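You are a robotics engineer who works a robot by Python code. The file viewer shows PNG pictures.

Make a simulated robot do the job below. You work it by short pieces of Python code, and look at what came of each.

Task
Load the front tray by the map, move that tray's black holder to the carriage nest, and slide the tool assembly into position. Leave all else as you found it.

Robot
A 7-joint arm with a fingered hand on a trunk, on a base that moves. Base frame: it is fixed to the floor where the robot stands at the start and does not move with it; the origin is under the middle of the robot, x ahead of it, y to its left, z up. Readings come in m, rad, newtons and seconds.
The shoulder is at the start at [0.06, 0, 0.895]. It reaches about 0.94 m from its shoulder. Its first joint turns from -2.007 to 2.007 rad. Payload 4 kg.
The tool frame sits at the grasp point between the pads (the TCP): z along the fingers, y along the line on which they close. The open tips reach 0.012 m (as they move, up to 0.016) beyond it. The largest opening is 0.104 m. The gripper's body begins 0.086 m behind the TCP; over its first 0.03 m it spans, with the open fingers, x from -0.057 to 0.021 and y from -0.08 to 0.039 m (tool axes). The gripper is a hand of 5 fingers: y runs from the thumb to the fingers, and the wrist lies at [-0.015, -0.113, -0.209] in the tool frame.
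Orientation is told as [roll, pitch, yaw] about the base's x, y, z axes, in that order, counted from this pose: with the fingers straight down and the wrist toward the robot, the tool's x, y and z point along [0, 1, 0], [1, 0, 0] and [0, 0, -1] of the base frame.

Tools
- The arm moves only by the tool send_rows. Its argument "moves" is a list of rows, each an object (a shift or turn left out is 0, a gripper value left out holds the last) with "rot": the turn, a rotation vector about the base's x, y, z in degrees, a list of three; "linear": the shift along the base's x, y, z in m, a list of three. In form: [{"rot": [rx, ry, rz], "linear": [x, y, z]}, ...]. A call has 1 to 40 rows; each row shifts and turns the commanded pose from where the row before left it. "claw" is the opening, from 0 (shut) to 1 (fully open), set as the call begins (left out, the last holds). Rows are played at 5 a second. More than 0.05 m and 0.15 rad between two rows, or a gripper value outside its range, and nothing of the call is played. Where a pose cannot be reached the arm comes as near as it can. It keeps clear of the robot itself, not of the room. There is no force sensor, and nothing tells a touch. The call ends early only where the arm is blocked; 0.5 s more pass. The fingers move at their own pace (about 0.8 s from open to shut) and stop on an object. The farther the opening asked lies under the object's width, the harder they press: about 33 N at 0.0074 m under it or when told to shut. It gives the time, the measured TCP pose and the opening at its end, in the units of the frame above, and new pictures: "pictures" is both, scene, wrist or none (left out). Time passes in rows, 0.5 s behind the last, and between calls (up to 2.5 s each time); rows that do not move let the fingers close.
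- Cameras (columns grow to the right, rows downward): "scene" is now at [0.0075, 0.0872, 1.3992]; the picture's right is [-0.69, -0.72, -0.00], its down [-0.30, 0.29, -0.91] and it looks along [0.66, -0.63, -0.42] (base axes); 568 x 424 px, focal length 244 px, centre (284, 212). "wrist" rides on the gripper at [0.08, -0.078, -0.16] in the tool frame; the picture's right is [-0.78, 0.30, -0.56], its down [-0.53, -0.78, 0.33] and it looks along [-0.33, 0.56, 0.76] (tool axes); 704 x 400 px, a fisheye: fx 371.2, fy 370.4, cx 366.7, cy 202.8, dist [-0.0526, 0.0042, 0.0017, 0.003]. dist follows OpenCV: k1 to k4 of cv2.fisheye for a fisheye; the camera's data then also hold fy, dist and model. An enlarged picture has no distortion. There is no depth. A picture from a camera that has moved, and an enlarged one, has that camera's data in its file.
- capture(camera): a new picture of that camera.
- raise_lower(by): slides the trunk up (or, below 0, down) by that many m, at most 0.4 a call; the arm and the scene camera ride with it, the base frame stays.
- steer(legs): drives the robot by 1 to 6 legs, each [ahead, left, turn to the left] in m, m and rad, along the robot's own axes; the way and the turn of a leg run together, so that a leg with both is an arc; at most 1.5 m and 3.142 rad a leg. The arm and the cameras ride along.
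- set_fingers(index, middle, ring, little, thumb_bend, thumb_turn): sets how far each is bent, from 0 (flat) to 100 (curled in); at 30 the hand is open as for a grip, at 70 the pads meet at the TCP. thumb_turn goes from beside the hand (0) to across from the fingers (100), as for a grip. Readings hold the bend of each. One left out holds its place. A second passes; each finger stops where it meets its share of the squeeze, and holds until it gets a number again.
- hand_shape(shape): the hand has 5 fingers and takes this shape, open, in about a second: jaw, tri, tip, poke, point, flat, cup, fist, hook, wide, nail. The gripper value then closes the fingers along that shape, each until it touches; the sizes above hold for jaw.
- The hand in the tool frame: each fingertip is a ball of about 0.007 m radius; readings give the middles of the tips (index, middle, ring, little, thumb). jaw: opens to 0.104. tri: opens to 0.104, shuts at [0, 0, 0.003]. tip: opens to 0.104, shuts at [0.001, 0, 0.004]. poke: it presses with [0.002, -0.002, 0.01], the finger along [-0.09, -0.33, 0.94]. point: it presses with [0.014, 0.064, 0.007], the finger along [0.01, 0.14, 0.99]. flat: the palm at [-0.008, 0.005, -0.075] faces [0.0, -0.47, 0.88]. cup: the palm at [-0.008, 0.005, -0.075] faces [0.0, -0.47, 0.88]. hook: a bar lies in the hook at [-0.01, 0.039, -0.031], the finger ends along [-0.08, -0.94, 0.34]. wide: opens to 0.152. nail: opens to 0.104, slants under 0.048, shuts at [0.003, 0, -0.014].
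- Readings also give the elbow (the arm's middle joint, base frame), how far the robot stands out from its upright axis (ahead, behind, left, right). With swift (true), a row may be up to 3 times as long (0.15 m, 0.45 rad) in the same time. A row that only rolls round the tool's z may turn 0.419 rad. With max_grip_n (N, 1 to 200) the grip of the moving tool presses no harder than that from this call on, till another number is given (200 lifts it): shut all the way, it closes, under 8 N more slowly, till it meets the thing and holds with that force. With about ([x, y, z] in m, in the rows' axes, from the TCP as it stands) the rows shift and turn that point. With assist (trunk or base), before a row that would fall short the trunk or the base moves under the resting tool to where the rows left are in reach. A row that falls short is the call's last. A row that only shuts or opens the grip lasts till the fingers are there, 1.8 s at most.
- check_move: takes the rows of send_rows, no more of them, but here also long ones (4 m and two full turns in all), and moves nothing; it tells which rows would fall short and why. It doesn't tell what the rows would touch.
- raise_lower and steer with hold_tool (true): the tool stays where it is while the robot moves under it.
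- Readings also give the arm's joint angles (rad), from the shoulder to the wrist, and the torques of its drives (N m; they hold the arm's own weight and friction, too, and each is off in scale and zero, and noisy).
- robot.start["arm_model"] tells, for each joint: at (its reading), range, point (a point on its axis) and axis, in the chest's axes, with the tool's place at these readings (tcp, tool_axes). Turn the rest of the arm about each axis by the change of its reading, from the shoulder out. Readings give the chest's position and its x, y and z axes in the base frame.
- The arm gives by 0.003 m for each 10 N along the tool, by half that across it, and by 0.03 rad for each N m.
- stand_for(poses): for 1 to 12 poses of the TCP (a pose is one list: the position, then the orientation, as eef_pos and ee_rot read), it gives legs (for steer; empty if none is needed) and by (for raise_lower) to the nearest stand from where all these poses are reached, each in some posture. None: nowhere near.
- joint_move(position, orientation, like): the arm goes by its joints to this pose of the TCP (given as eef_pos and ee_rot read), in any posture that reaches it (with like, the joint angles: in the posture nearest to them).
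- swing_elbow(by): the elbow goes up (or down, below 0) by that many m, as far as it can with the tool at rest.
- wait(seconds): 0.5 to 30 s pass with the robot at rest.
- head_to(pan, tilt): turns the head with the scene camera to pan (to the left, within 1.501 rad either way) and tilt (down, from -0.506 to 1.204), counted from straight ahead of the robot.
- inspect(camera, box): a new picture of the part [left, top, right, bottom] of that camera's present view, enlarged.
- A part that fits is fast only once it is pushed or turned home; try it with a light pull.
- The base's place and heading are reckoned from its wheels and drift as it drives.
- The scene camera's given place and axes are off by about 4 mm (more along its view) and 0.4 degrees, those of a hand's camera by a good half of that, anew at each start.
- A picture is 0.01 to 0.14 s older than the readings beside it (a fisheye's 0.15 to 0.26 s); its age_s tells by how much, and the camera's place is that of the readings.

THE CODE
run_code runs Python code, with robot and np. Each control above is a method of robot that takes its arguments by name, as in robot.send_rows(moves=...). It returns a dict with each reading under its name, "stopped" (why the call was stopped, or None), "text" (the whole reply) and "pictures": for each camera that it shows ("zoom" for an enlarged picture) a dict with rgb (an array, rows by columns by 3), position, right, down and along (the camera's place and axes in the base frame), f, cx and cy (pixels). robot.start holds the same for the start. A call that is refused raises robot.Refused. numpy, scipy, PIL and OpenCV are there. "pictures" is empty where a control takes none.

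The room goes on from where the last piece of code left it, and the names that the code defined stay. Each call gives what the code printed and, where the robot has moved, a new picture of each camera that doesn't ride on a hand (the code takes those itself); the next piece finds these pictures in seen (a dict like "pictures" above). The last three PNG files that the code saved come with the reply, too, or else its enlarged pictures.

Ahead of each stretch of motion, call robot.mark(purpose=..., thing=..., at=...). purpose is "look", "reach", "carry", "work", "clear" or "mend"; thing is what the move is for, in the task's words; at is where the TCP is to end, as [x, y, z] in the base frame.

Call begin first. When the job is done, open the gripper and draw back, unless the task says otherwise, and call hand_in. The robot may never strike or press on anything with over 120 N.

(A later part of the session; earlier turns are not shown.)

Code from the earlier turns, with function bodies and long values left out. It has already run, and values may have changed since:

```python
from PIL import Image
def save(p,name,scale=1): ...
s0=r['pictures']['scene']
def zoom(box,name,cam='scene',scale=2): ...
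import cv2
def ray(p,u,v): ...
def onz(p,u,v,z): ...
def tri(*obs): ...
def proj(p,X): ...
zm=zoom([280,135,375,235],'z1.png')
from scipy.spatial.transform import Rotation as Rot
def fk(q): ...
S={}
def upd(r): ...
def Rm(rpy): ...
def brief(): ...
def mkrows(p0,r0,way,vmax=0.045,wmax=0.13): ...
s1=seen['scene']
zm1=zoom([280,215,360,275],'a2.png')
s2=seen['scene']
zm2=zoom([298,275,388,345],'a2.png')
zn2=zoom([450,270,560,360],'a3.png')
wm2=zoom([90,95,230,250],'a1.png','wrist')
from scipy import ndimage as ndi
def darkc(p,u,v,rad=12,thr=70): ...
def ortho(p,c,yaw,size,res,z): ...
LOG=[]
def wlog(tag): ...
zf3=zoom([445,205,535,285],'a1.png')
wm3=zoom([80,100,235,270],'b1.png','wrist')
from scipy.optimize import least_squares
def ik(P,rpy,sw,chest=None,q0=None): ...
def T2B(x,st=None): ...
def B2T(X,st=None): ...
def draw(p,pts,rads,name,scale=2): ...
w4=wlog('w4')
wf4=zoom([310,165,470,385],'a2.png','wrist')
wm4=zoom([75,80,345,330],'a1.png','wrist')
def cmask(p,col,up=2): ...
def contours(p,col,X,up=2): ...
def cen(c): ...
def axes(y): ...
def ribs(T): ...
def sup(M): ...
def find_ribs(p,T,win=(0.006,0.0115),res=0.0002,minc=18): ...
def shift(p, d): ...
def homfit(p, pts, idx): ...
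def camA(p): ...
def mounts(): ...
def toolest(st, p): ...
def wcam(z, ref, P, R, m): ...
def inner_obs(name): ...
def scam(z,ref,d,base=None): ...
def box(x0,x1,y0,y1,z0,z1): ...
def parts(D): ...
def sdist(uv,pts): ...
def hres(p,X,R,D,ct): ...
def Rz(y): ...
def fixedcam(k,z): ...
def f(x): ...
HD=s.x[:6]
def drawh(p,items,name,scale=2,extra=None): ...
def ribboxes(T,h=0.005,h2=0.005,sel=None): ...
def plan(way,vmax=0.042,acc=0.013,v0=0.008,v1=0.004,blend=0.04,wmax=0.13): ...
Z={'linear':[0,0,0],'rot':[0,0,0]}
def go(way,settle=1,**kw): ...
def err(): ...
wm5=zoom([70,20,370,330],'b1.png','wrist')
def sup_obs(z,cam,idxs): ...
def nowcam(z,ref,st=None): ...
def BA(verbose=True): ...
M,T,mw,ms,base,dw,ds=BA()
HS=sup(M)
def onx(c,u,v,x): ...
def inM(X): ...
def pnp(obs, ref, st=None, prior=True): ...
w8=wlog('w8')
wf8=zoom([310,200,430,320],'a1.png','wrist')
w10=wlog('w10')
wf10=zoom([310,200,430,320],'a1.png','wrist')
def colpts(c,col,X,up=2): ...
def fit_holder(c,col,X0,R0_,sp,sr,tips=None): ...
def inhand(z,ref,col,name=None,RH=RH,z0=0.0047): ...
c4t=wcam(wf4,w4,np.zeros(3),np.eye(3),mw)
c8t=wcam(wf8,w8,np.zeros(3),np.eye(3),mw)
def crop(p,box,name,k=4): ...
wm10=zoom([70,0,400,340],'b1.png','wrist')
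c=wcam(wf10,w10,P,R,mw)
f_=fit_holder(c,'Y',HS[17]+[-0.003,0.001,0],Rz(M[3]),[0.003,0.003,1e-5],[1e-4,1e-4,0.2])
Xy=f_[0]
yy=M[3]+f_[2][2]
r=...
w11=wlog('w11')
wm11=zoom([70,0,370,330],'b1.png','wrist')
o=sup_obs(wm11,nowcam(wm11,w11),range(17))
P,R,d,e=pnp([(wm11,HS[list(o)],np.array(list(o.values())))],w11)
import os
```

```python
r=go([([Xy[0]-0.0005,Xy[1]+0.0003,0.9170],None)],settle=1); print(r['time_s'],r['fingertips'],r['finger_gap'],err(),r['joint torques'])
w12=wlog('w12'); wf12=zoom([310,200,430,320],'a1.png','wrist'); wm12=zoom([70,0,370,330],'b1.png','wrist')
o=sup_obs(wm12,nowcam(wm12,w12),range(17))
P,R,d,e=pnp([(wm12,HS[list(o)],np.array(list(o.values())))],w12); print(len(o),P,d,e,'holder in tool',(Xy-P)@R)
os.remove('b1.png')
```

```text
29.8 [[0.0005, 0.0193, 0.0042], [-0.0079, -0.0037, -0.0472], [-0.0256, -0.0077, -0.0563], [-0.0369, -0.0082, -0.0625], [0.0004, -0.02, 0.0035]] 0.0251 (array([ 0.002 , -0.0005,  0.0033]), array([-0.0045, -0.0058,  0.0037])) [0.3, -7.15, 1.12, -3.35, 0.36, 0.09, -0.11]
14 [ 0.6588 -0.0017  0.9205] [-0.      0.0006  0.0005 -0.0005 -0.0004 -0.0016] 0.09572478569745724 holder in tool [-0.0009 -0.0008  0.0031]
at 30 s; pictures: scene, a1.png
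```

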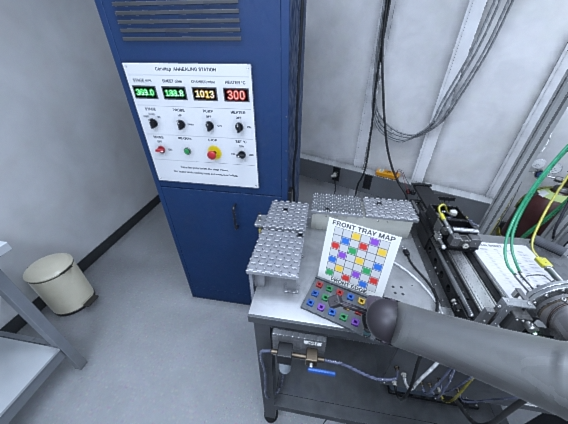

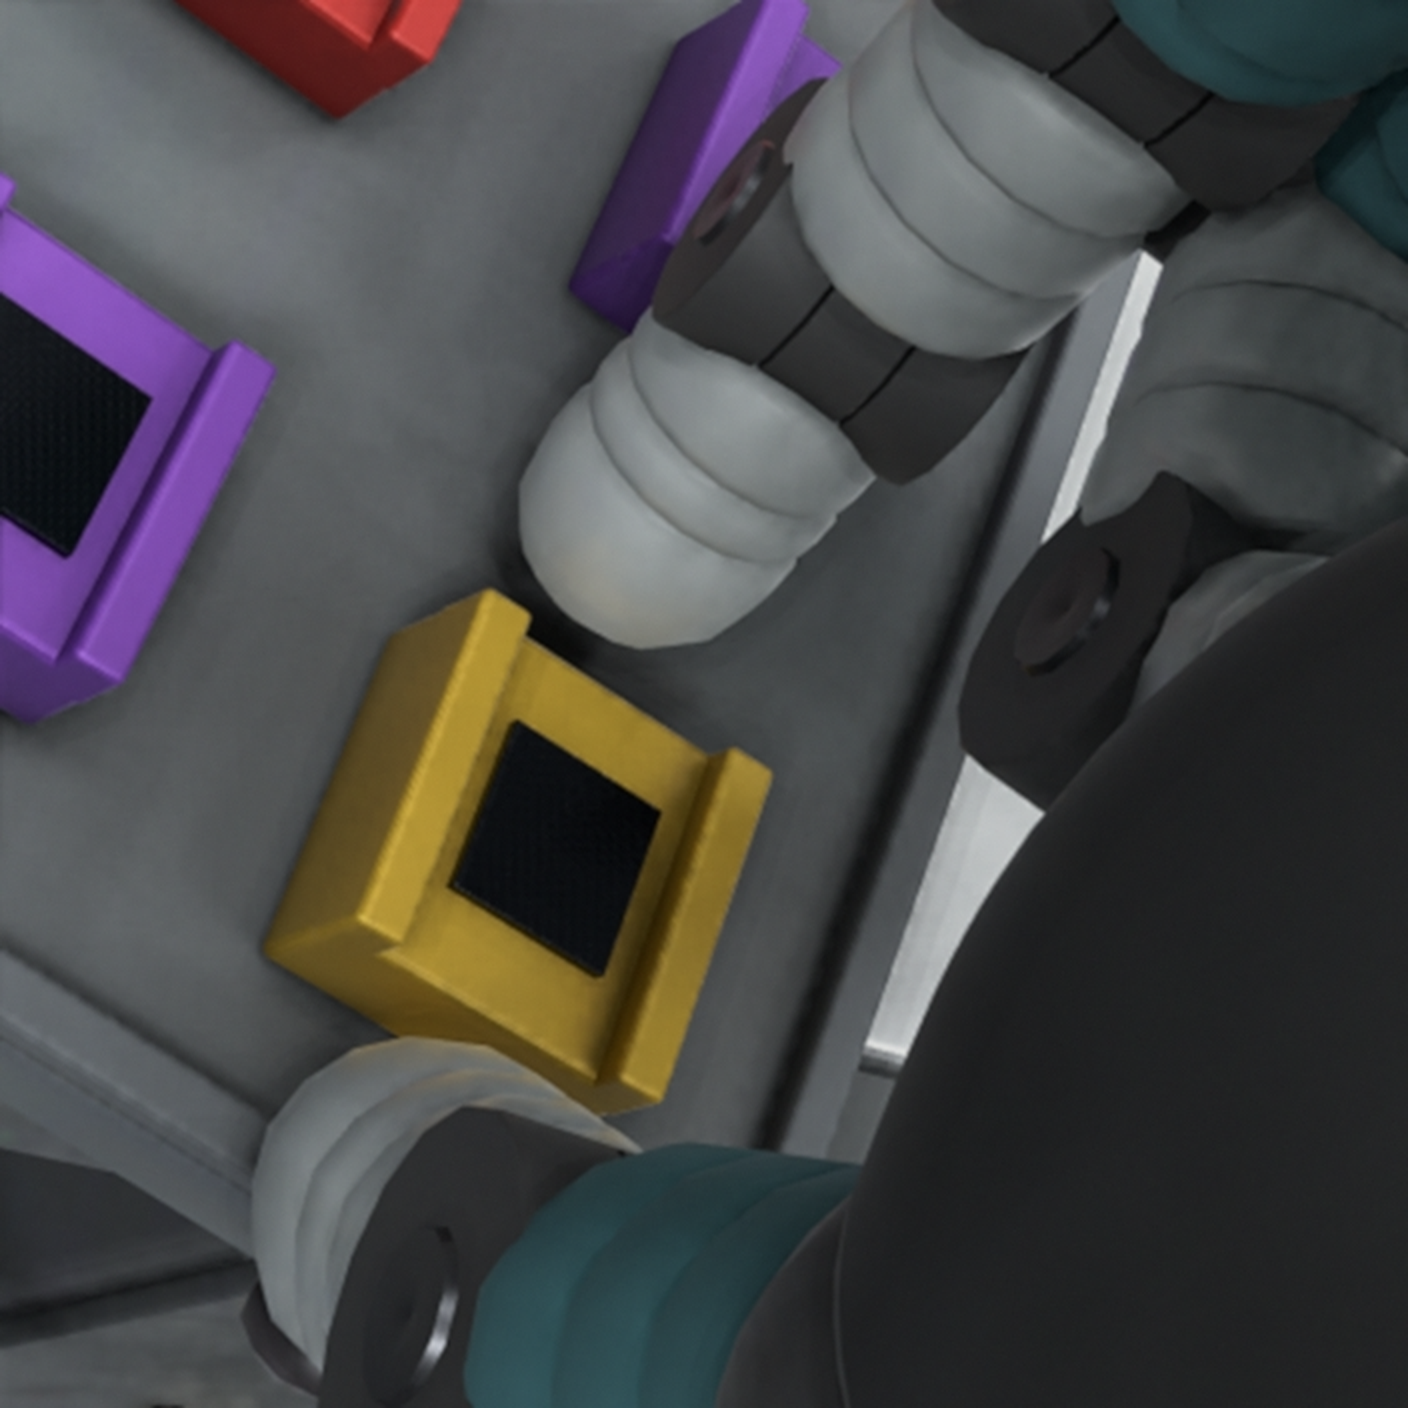

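```python
r=go([([Xy[0]-0.0005,Xy[1]+0.0003,0.9190],None)],settle=0); print(r['time_s'],err(),r['joint torques'])
r=upd(robot.send_rows(moves=[Z],claw=0.0,max_grip_n=4)); print(r['time_s'],r['fingertips'][0],r['fingertips'][4],r['finger_gap'],r['bend'],err())
w13=wlog('w13'); wf13=zoom([310,200,430,320],'a1.png','wrist')
robot.mark(purpose='carry',thing='yellow holder',at=[0.81,0.29,1.014])
r=go([([Xy[0]-0.0005,Xy[1]+0.0003,0.936],None)],settle=0,v0=0.005,acc=0.003,v1=0.006,vmax=0.008); print(r['time_s'],r['fingertips'][0],r['fingertips'][4],r['finger_gap'],r['bend'],err())
w14=wlog('w14'); wf14=zoom([310,200,430,320],'a2.png','wrist')
```

```text
30.4 (array([ 0.0019, -0.0004,  0.0014]), array([-0.0039, -0.0017,  0.0007])) [-0.64, -6.7, 1.5, -4.66, -0.2, -0.08, -0.07]
31.2 [0.0006, 0.0144, 0.005] [0.0002, -0.0171, 0.0048] 0.0088 [63.0, 93.0, 95.0, 96.0, 66.0, 100.0] (array([-0.0003,  0.0006,  0.0013]), array([-0.0015,  0.0017,  0.0027]))
32.4 [0.0008, 0.0068, 0.0041] [0.0006, -0.0073, 0.0022] 0.0073 [70.0, 97.0, 99.0, 99.0, 67.0, 100.0] (array([-0.0015, -0.0001, -0.0005]), array([-0.0019,  0.0007,  0.0007]))
at 32 s; pictures: scene, a1.png, a2.png
```

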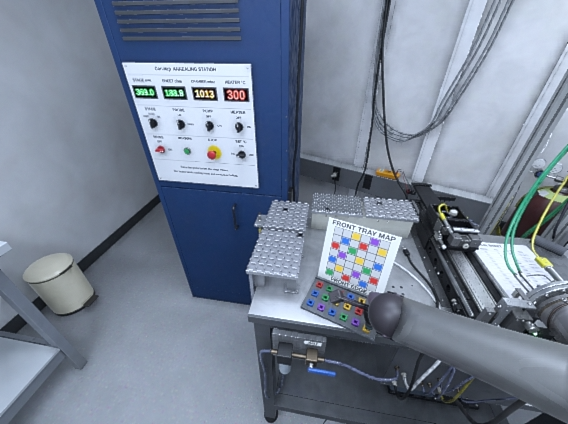

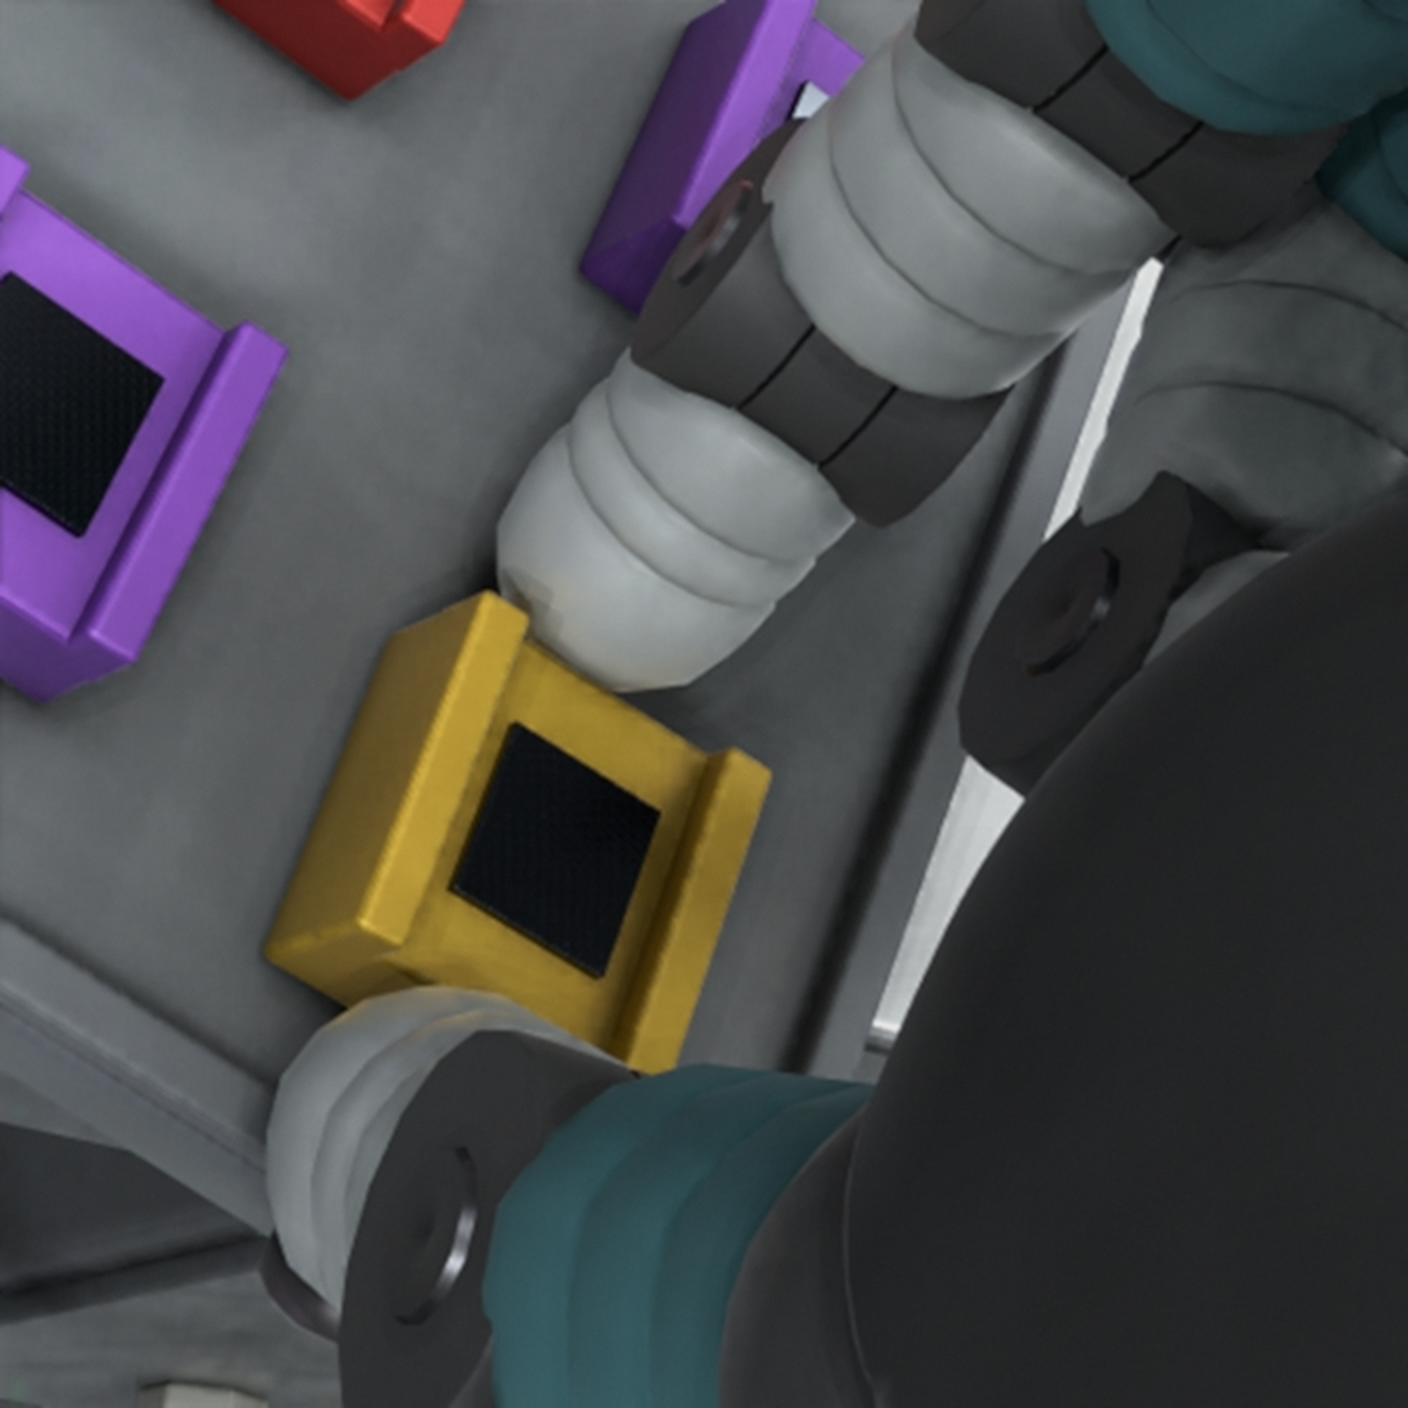

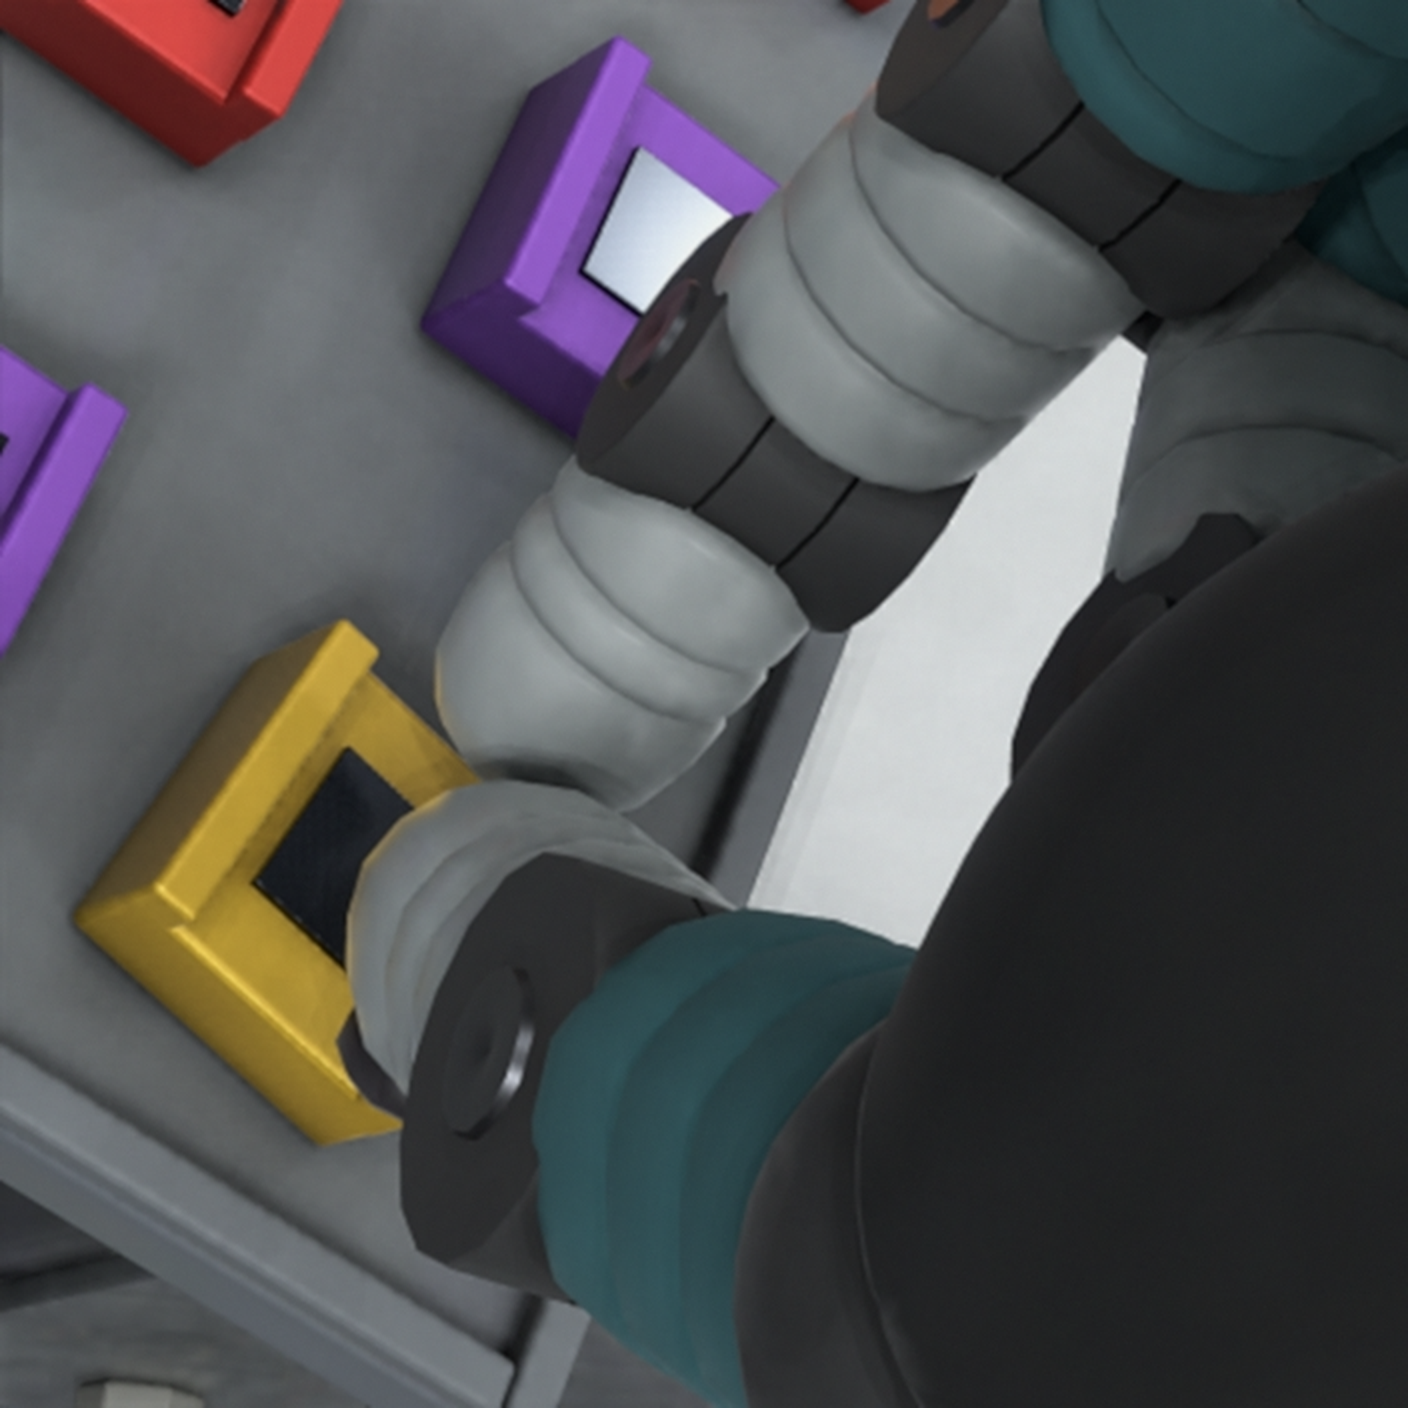

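```python
c2m,c3m,c4m,c5m=fixedcam(0,wm2),fixedcam(1,wm3),fixedcam(2,wm4),fixedcam(3,wm5)
a,b=axes(M[3])
def inM(X): return np.array([(X-HS[17])@a,(X-HS[17])@b,X[2]-M[2]+HD[2]])
for n,ob in [('rim FL outer top',[(c2m,158,401),(c3m,138,397),(c4m,70,601),(c5m,77,587)]),('rim FR outer top',[(c2m,845,1290),(c3m,935,1234),(c4m,1241,1186)]),
  ('rim FL inner top',[(c2m,184,406),(c3m,164,402),(c4m,105,602),(c5m,122,587)]),('floor FL',[(c4m,117,605),(c5m,132,590),(c2m,190,408)]),('back bar',[(c2m,799,222),(c3m,767,166),(c4m,612,148),(c5m,674,175)])]:
    X,e=tri(*[(c,u/2,v/2) for c,u,v in ob]); print(n,inM(X),e)
wm14=zoom([70,0,400,340],'b1.png','wrist');os.remove('b1.png')
o=sup_obs(wm14,nowcam(wm14,w14),range(17))
P,R,d,e=pnp([(wm14,HS[list(o)],np.array(list(o.values())))],w14); print(len(o),P,d,e)
c=wcam(wf14,w14,P,R,mw)
f_=fit_holder(c,'Y',Xy+[-0.001,0.001,0],Rz(M[3]-0.22),[0.003,0.003,1e-5],[1e-4,1e-4,0.2]); print(inM(f_[0]),np.degrees(f_[2][2]-0.22),f_[3])
drawh(c,[f_[:2]],'a1.png',1)
print('rim inner edge at floor',[inM(onz(c,u/2,v/2,M[2]-HD[2]+dz)) for u,v,dz in[(0,1045,0.003),(512,1365,0.003),(0,1045,0),(512,1365,0)]])
```

```text
rim FL outer top [-0.0213  0.1876 -0.0013] [0.0001, 0.0002, 0.0, 0.0002]
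rim FR outer top [-0.0211 -0.0217 -0.0014] [0.0, 0.0001, 0.0001]
rim FL inner top [-0.0192  0.184   0.0007] [0.0005, 0.0001, 0.0005, 0.0001]
floor FL [-0.019   0.1825  0.0018] [0.0006, 0.0002, 0.0007]
back bar [0.0963 0.1866 0.0054] [0.0004, 0.0002, 0.0002, 0.0003]
14 [ 0.6567 -0.0019  0.9356] [ 0.0006  0.0002  0.0003 -0.0009  0.0001 -0.0011] 0.1095774776245828
[-0.0044  0.0018  0.0068] -10.610622598068918 0.512621359223301
rim inner edge at floor [array([-0.0201,  0.0134,  0.003 ]), array([-0.02  , -0.0183,  0.003 ]), array([-0.019 ,  0.0124, -0.    ]), array([-0.0189, -0.0198, -0.    ])]
at 32 s; pictures: a1.png
```

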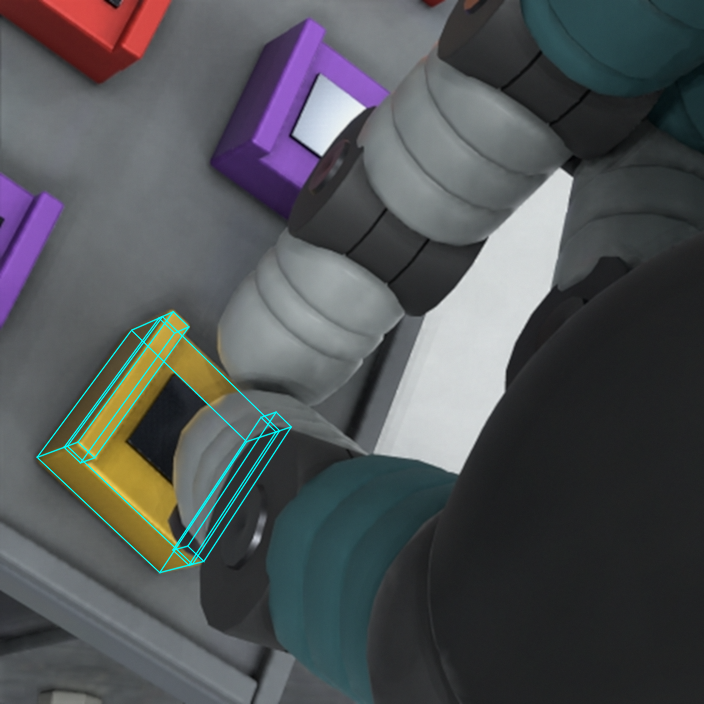

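```python
import matplotlib
matplotlib.use('Agg'); import matplotlib.pyplot as plt
zf=M[2]-HD[2]
P11,R11,_,_=pnp([(wm11,HS[list(o)],np.array(list(o.values())))],w11,st=[l for l in LOG if l[0]=='w11'][0][1]) if False else (None,None,None,None)
views={'wm2':c2m,'wm4':c4m,'wm5':c5m,'zm2':scam(zm2,s2,ms+ds[2]),'zm1':scam(zm1,s1,ms+ds[1],base),'zm':scam(zm,s0,ms+ds[0],base),'wf14':c}
fig,ax=plt.subplots(2,1,figsize=(13,11))
for k,cc in views.items():
    g=cc['rgb'].astype(np.float32).mean(2)
    aa=np.arange(-0.034,-0.010,0.0001);bb=np.arange(0.07,0.10,0.001) if k!='wf14' else np.arange(-0.014,0.004,0.001)
    X=np.r_[HS[17][:2],zf]+aa[:,None,None]*a+bb[None,:,None]*b;uv=proj(cc,X).astype(np.float32)
    d=X.mean((0,1))-cc['position'];ax[0].plot(aa*1000,cv2.remap(g,uv[...,0],uv[...,1],cv2.INTER_CUBIC).mean(1),label='%s tan=%.2f'%(k,-(d@a)/d[2]))
    bb=np.arange(-0.030,-0.012,0.0001);aa=np.arange(0.012,0.025,0.001)
    X=np.r_[HS[17][:2],zf]+bb[:,None,None]*b+aa[None,:,None]*a;uv=proj(cc,X).astype(np.float32)
    d=X.mean((0,1))-cc['position'];ax[1].plot(bb*1000,cv2.remap(g,uv[...,0],uv[...,1],cv2.INTER_CUBIC).mean(1),label='%s tan=%.2f'%(k,-(d@b)/d[2]))
for x in ax: x.legend();x.grid();x.set_ylim(40,170)
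plt.tight_layout();plt.savefig('a1.png',dpi=90)
```

```text
Traceback (most recent call last):
  File "code35", line 1, in <module>
    import matplotlib
ModuleNotFoundError: No module named 'matplotlib'
at 32 s; pictures: none, as the robot has not moved
```

```python
zf=M[2]-HD[2]
views={'wm2':c2m,'wm4':c4m,'wm5':c5m,'zm2':scam(zm2,s2,ms+ds[2]),'zm1':scam(zm1,s1,ms+ds[1],base),'zm':scam(zm,s0,ms+ds[0],base),'wf14':c}
st1=[];st2=[]
for k,cc in views.items():
    g=cc['rgb'].astype(np.float32).mean(2)
    for L,u,v,aa,bb in[(st1,a,b,np.arange(-0.035,-0.010,0.000025),np.arange(0.12,0.15,0.001) if k!='wf14' else np.arange(-0.014,0.004,0.001)),(st2,b,a,np.arange(-0.035,-0.010,0.000025),np.arange(0.05,0.065,0.001) if k!='wf14' else np.arange(0.012,0.025,0.001))]:
        X=np.r_[HS[17][:2],zf]+aa[:,None,None]*u+bb[None,:,None]*v;uv=proj(cc,X).astype(np.float32)
        d=X.mean((0,1))-cc['position'];pr=cv2.remap(g,uv[...,0],uv[...,1],cv2.INTER_CUBIC).mean(1)
        im=np.tile(np.clip((pr-45)*2.4,0,255).astype('uint8')[None,:,None],(70,1,3)).copy()
        cv2.putText(im,'%s tan=%.2f'%(k,-(d@u)/d[2]),(780,30),0,0.7,(255,255,0),2)
        for t in range(0,25): cv2.line(im,(t*40,62 if t%5 else 52),(t*40,69),(255,0,0),1)
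        L.append(im)
Image.fromarray(np.vstack(st1+[np.full((15,im.shape[1],3),255,'uint8')]+st2)).save('a1.png')
```

```text
at 32 s; pictures: a1.png
```

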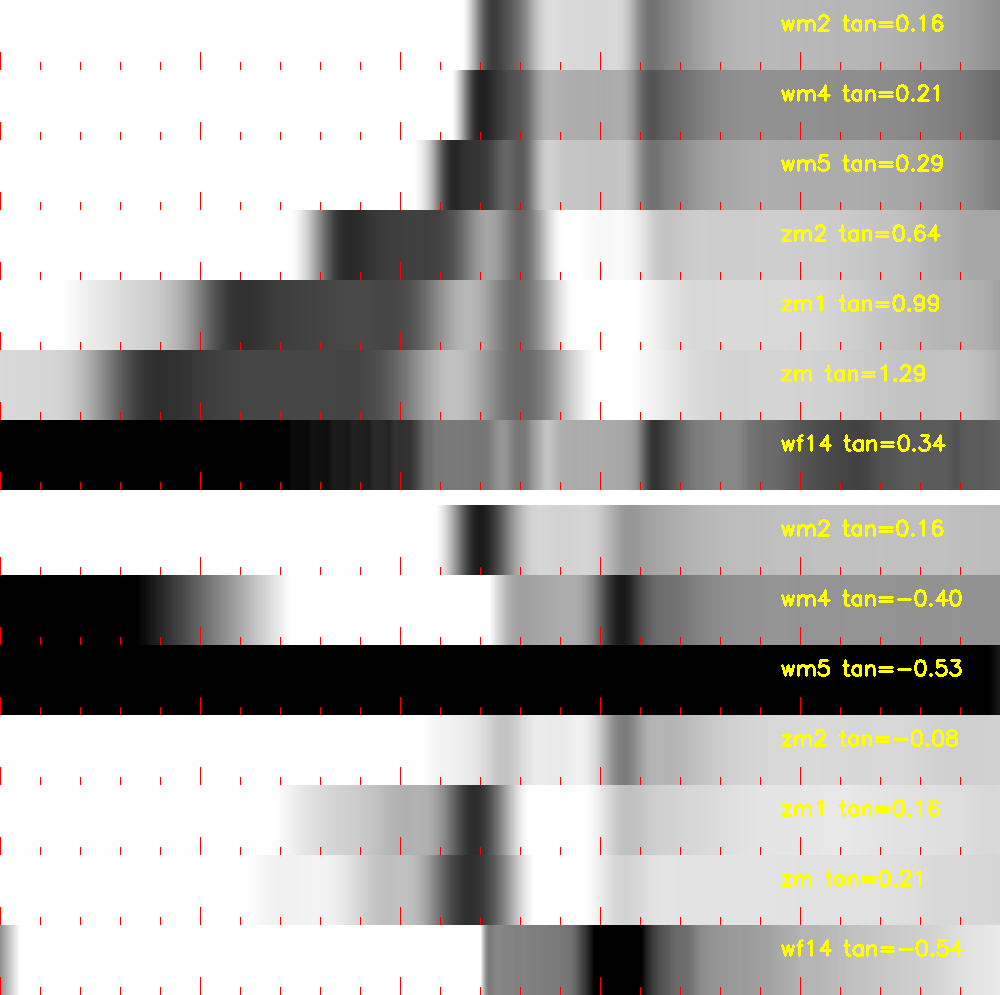

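```python
for x in(-0.003,-0.001,0.001): print(x,'mid DIP',onx(c4t,752,524,x),'mid PIP',onx(c4t,832,258,x))
Xy=f_[0];yy=M[3]-0.22+f_[2][2]
robot.mark(purpose='mend',thing='yellow holder',at=[Xy[0],Xy[1],0.903])
r=upd(robot.hand_shape(shape='nail'))
a_,b_=axes(yy);G=Xy-0.0015*b_-0.0005*a_
r=go([([G[0],G[1],0.918],[0,0,yy])],settle=5,claw=0.24,max_grip_n=200,v0=0.003,acc=0.002,v1=0.003,vmax=0.006,wmax=0.08); print(r['time_s'],r['fingertips'],r['finger_gap'],r['bend'],err(),r['joint torques'])
w15=wlog('w15'); wf15=zoom([310,180,450,320],'a1.png','wrist')
```

```text
-0.003 mid DIP [-0.003   0.0038 -0.0312] mid PIP [-0.003   0.0312 -0.0319]
-0.001 mid DIP [-0.001   0.0018 -0.0344] mid PIP [-0.001   0.0286 -0.035 ]
0.001 mid DIP [ 0.001  -0.0001 -0.0375] mid PIP [ 0.001   0.026  -0.0381]
35.5 [[0.0037, 0.0189, -0.014], [-0.0083, -0.0043, -0.0465], [-0.0251, -0.0067, -0.0556], [-0.0361, -0.0076, -0.0622], [0.0019, -0.0212, -0.0154]] 0.0249 [71.0, 93.0, 95.0, 96.0, 50.0, 100.0] (array([ 0.0001,  0.0004, -0.0004]), array([-0.0013,  0.0034,  0.0021])) [0.23, -6.26, 2.45, -6.6, -0.99, 0.12, -0.07]
at 36 s; pictures: scene, a1.png
```

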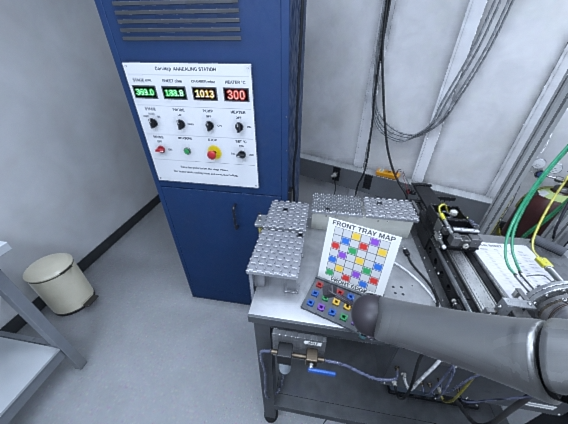

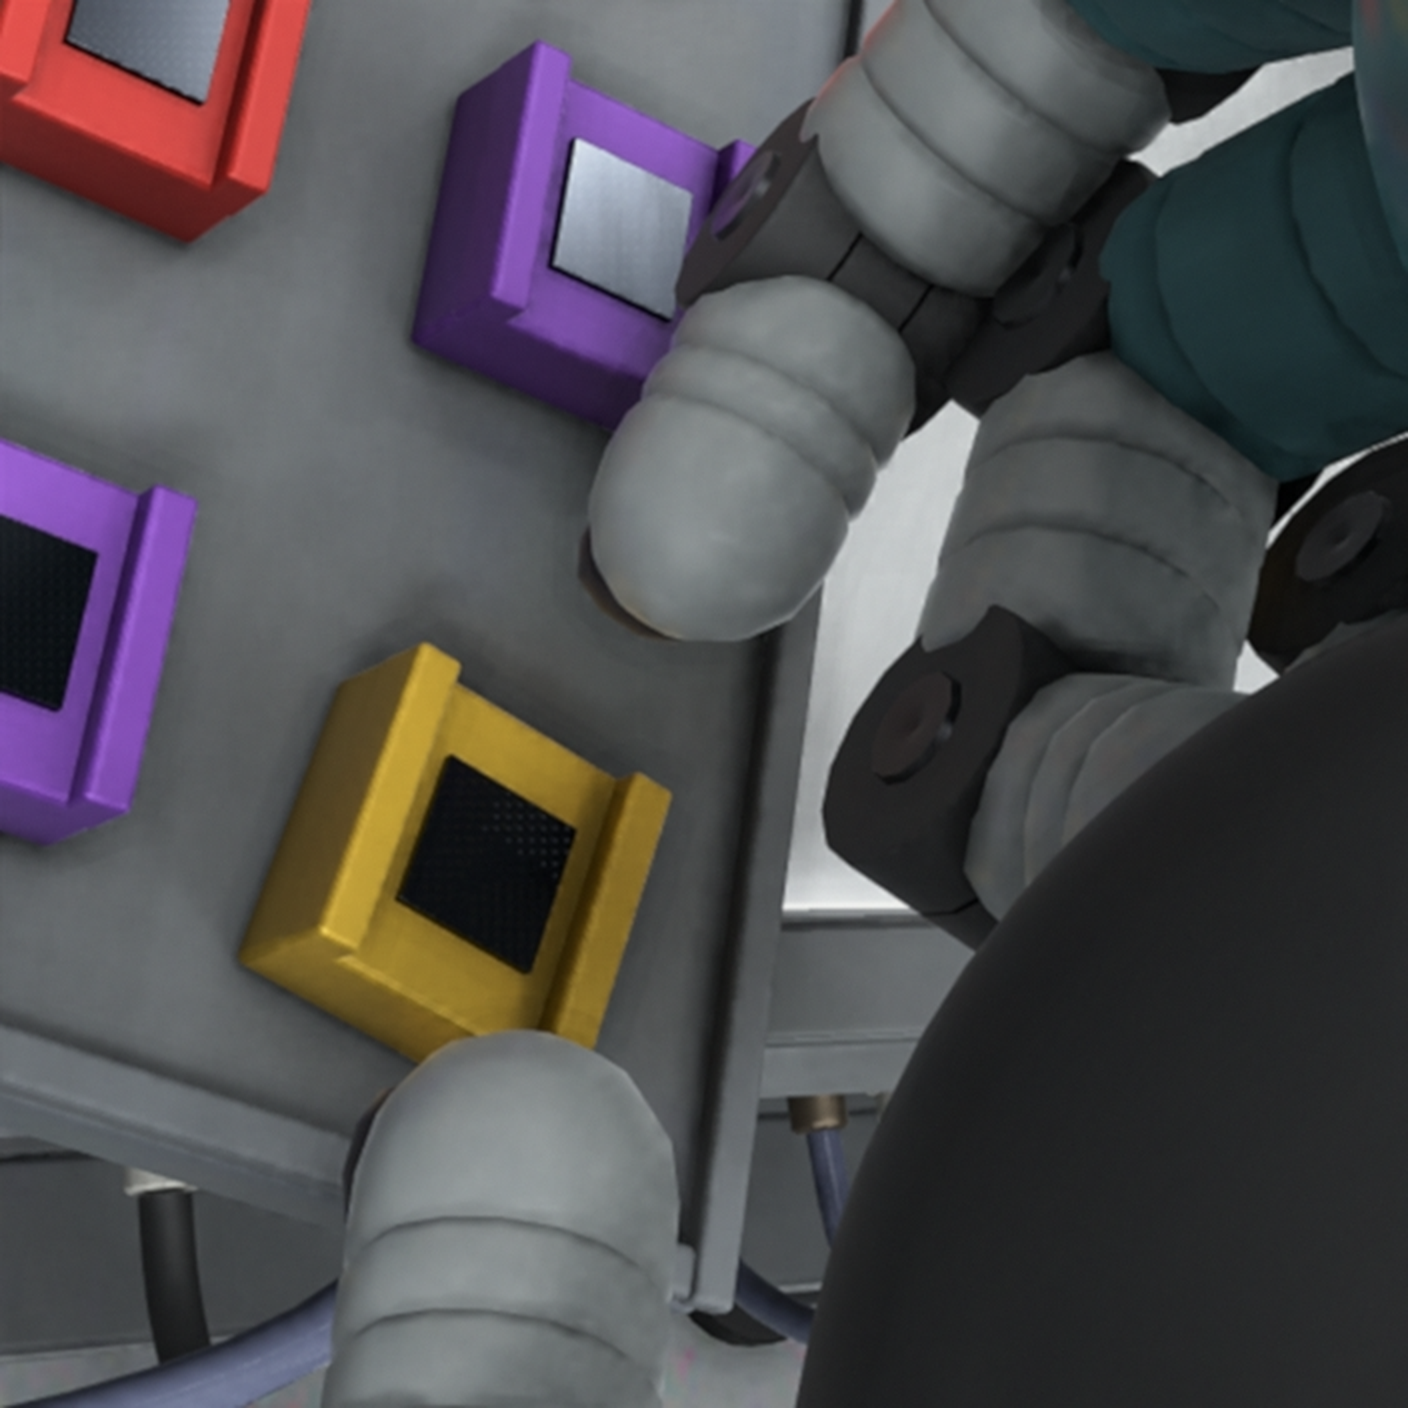

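```python
G=Xy-0.0025*b_+0.0002*a_
r=go([([G[0],G[1],0.9030],None)],settle=0,v0=0.004,acc=0.002,v1=0.003,vmax=0.006); print(r['time_s'],r['fingertips'][0],r['fingertips'][4],r['finger_gap'],r['bend'],err(),r['joint torques'])
w16=wlog('w16'); wf16=zoom([320,190,440,310],'a1.png','wrist')
r=upd(robot.send_rows(moves=[Z],claw=0.0,max_grip_n=5)); print(r['time_s'],r['fingertips'][0],r['fingertips'][4],r['finger_gap'],r['bend'],err(),r['joint torques'])
w17=wlog('w17'); wf17=zoom([320,190,440,310],'a2.png','wrist')
robot.mark(purpose='carry',thing='yellow holder',at=[0.81,0.29,1.0])
r=go([([G[0],G[1],0.922],None)],settle=0,v0=0.005,acc=0.003,v1=0.006,vmax=0.008); print(r['time_s'],r['fingertips'][0],r['fingertips'][4],r['finger_gap'],r['bend'],err())
w18=wlog('w18'); wf18=zoom([320,190,440,310],'a3.png','wrist')
```

```text
36.9 [0.0022, 0.019, -0.0138] [0.0019, -0.0212, -0.0154] 0.0256 [72.0, 93.0, 95.0, 96.0, 50.0, 100.0] (array([0.0011, 0.0007, 0.003 ]), array([-0.0035, -0.0049,  0.0051])) [0.86, -6.91, 0.46, -3.79, -0.01, 0.26, 0.05]
38.3 [0.0034, 0.0141, -0.0144] [0.0025, -0.0143, -0.0154] 0.0147 [73.0, 96.0, 98.0, 99.0, 50.0, 100.0] (array([0.0007, 0.001 , 0.0025]), array([-0.0015, -0.0038,  0.0061])) [1.45, -5.7, 0.57, -4.07, 0.08, 0.39, -0.11]
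39.5 [0.004, 0.0131, -0.0137] [0.0025, -0.0143, -0.0154] 0.0136 [73.0, 98.0, 99.0, 100.0, 50.0, 100.0] (array([ 0.0015, -0.0004, -0.0006]), array([-0.0002,  0.0014,  0.0021]))
at 39 s; pictures: scene, a1.png, a2.png, a3.png
```

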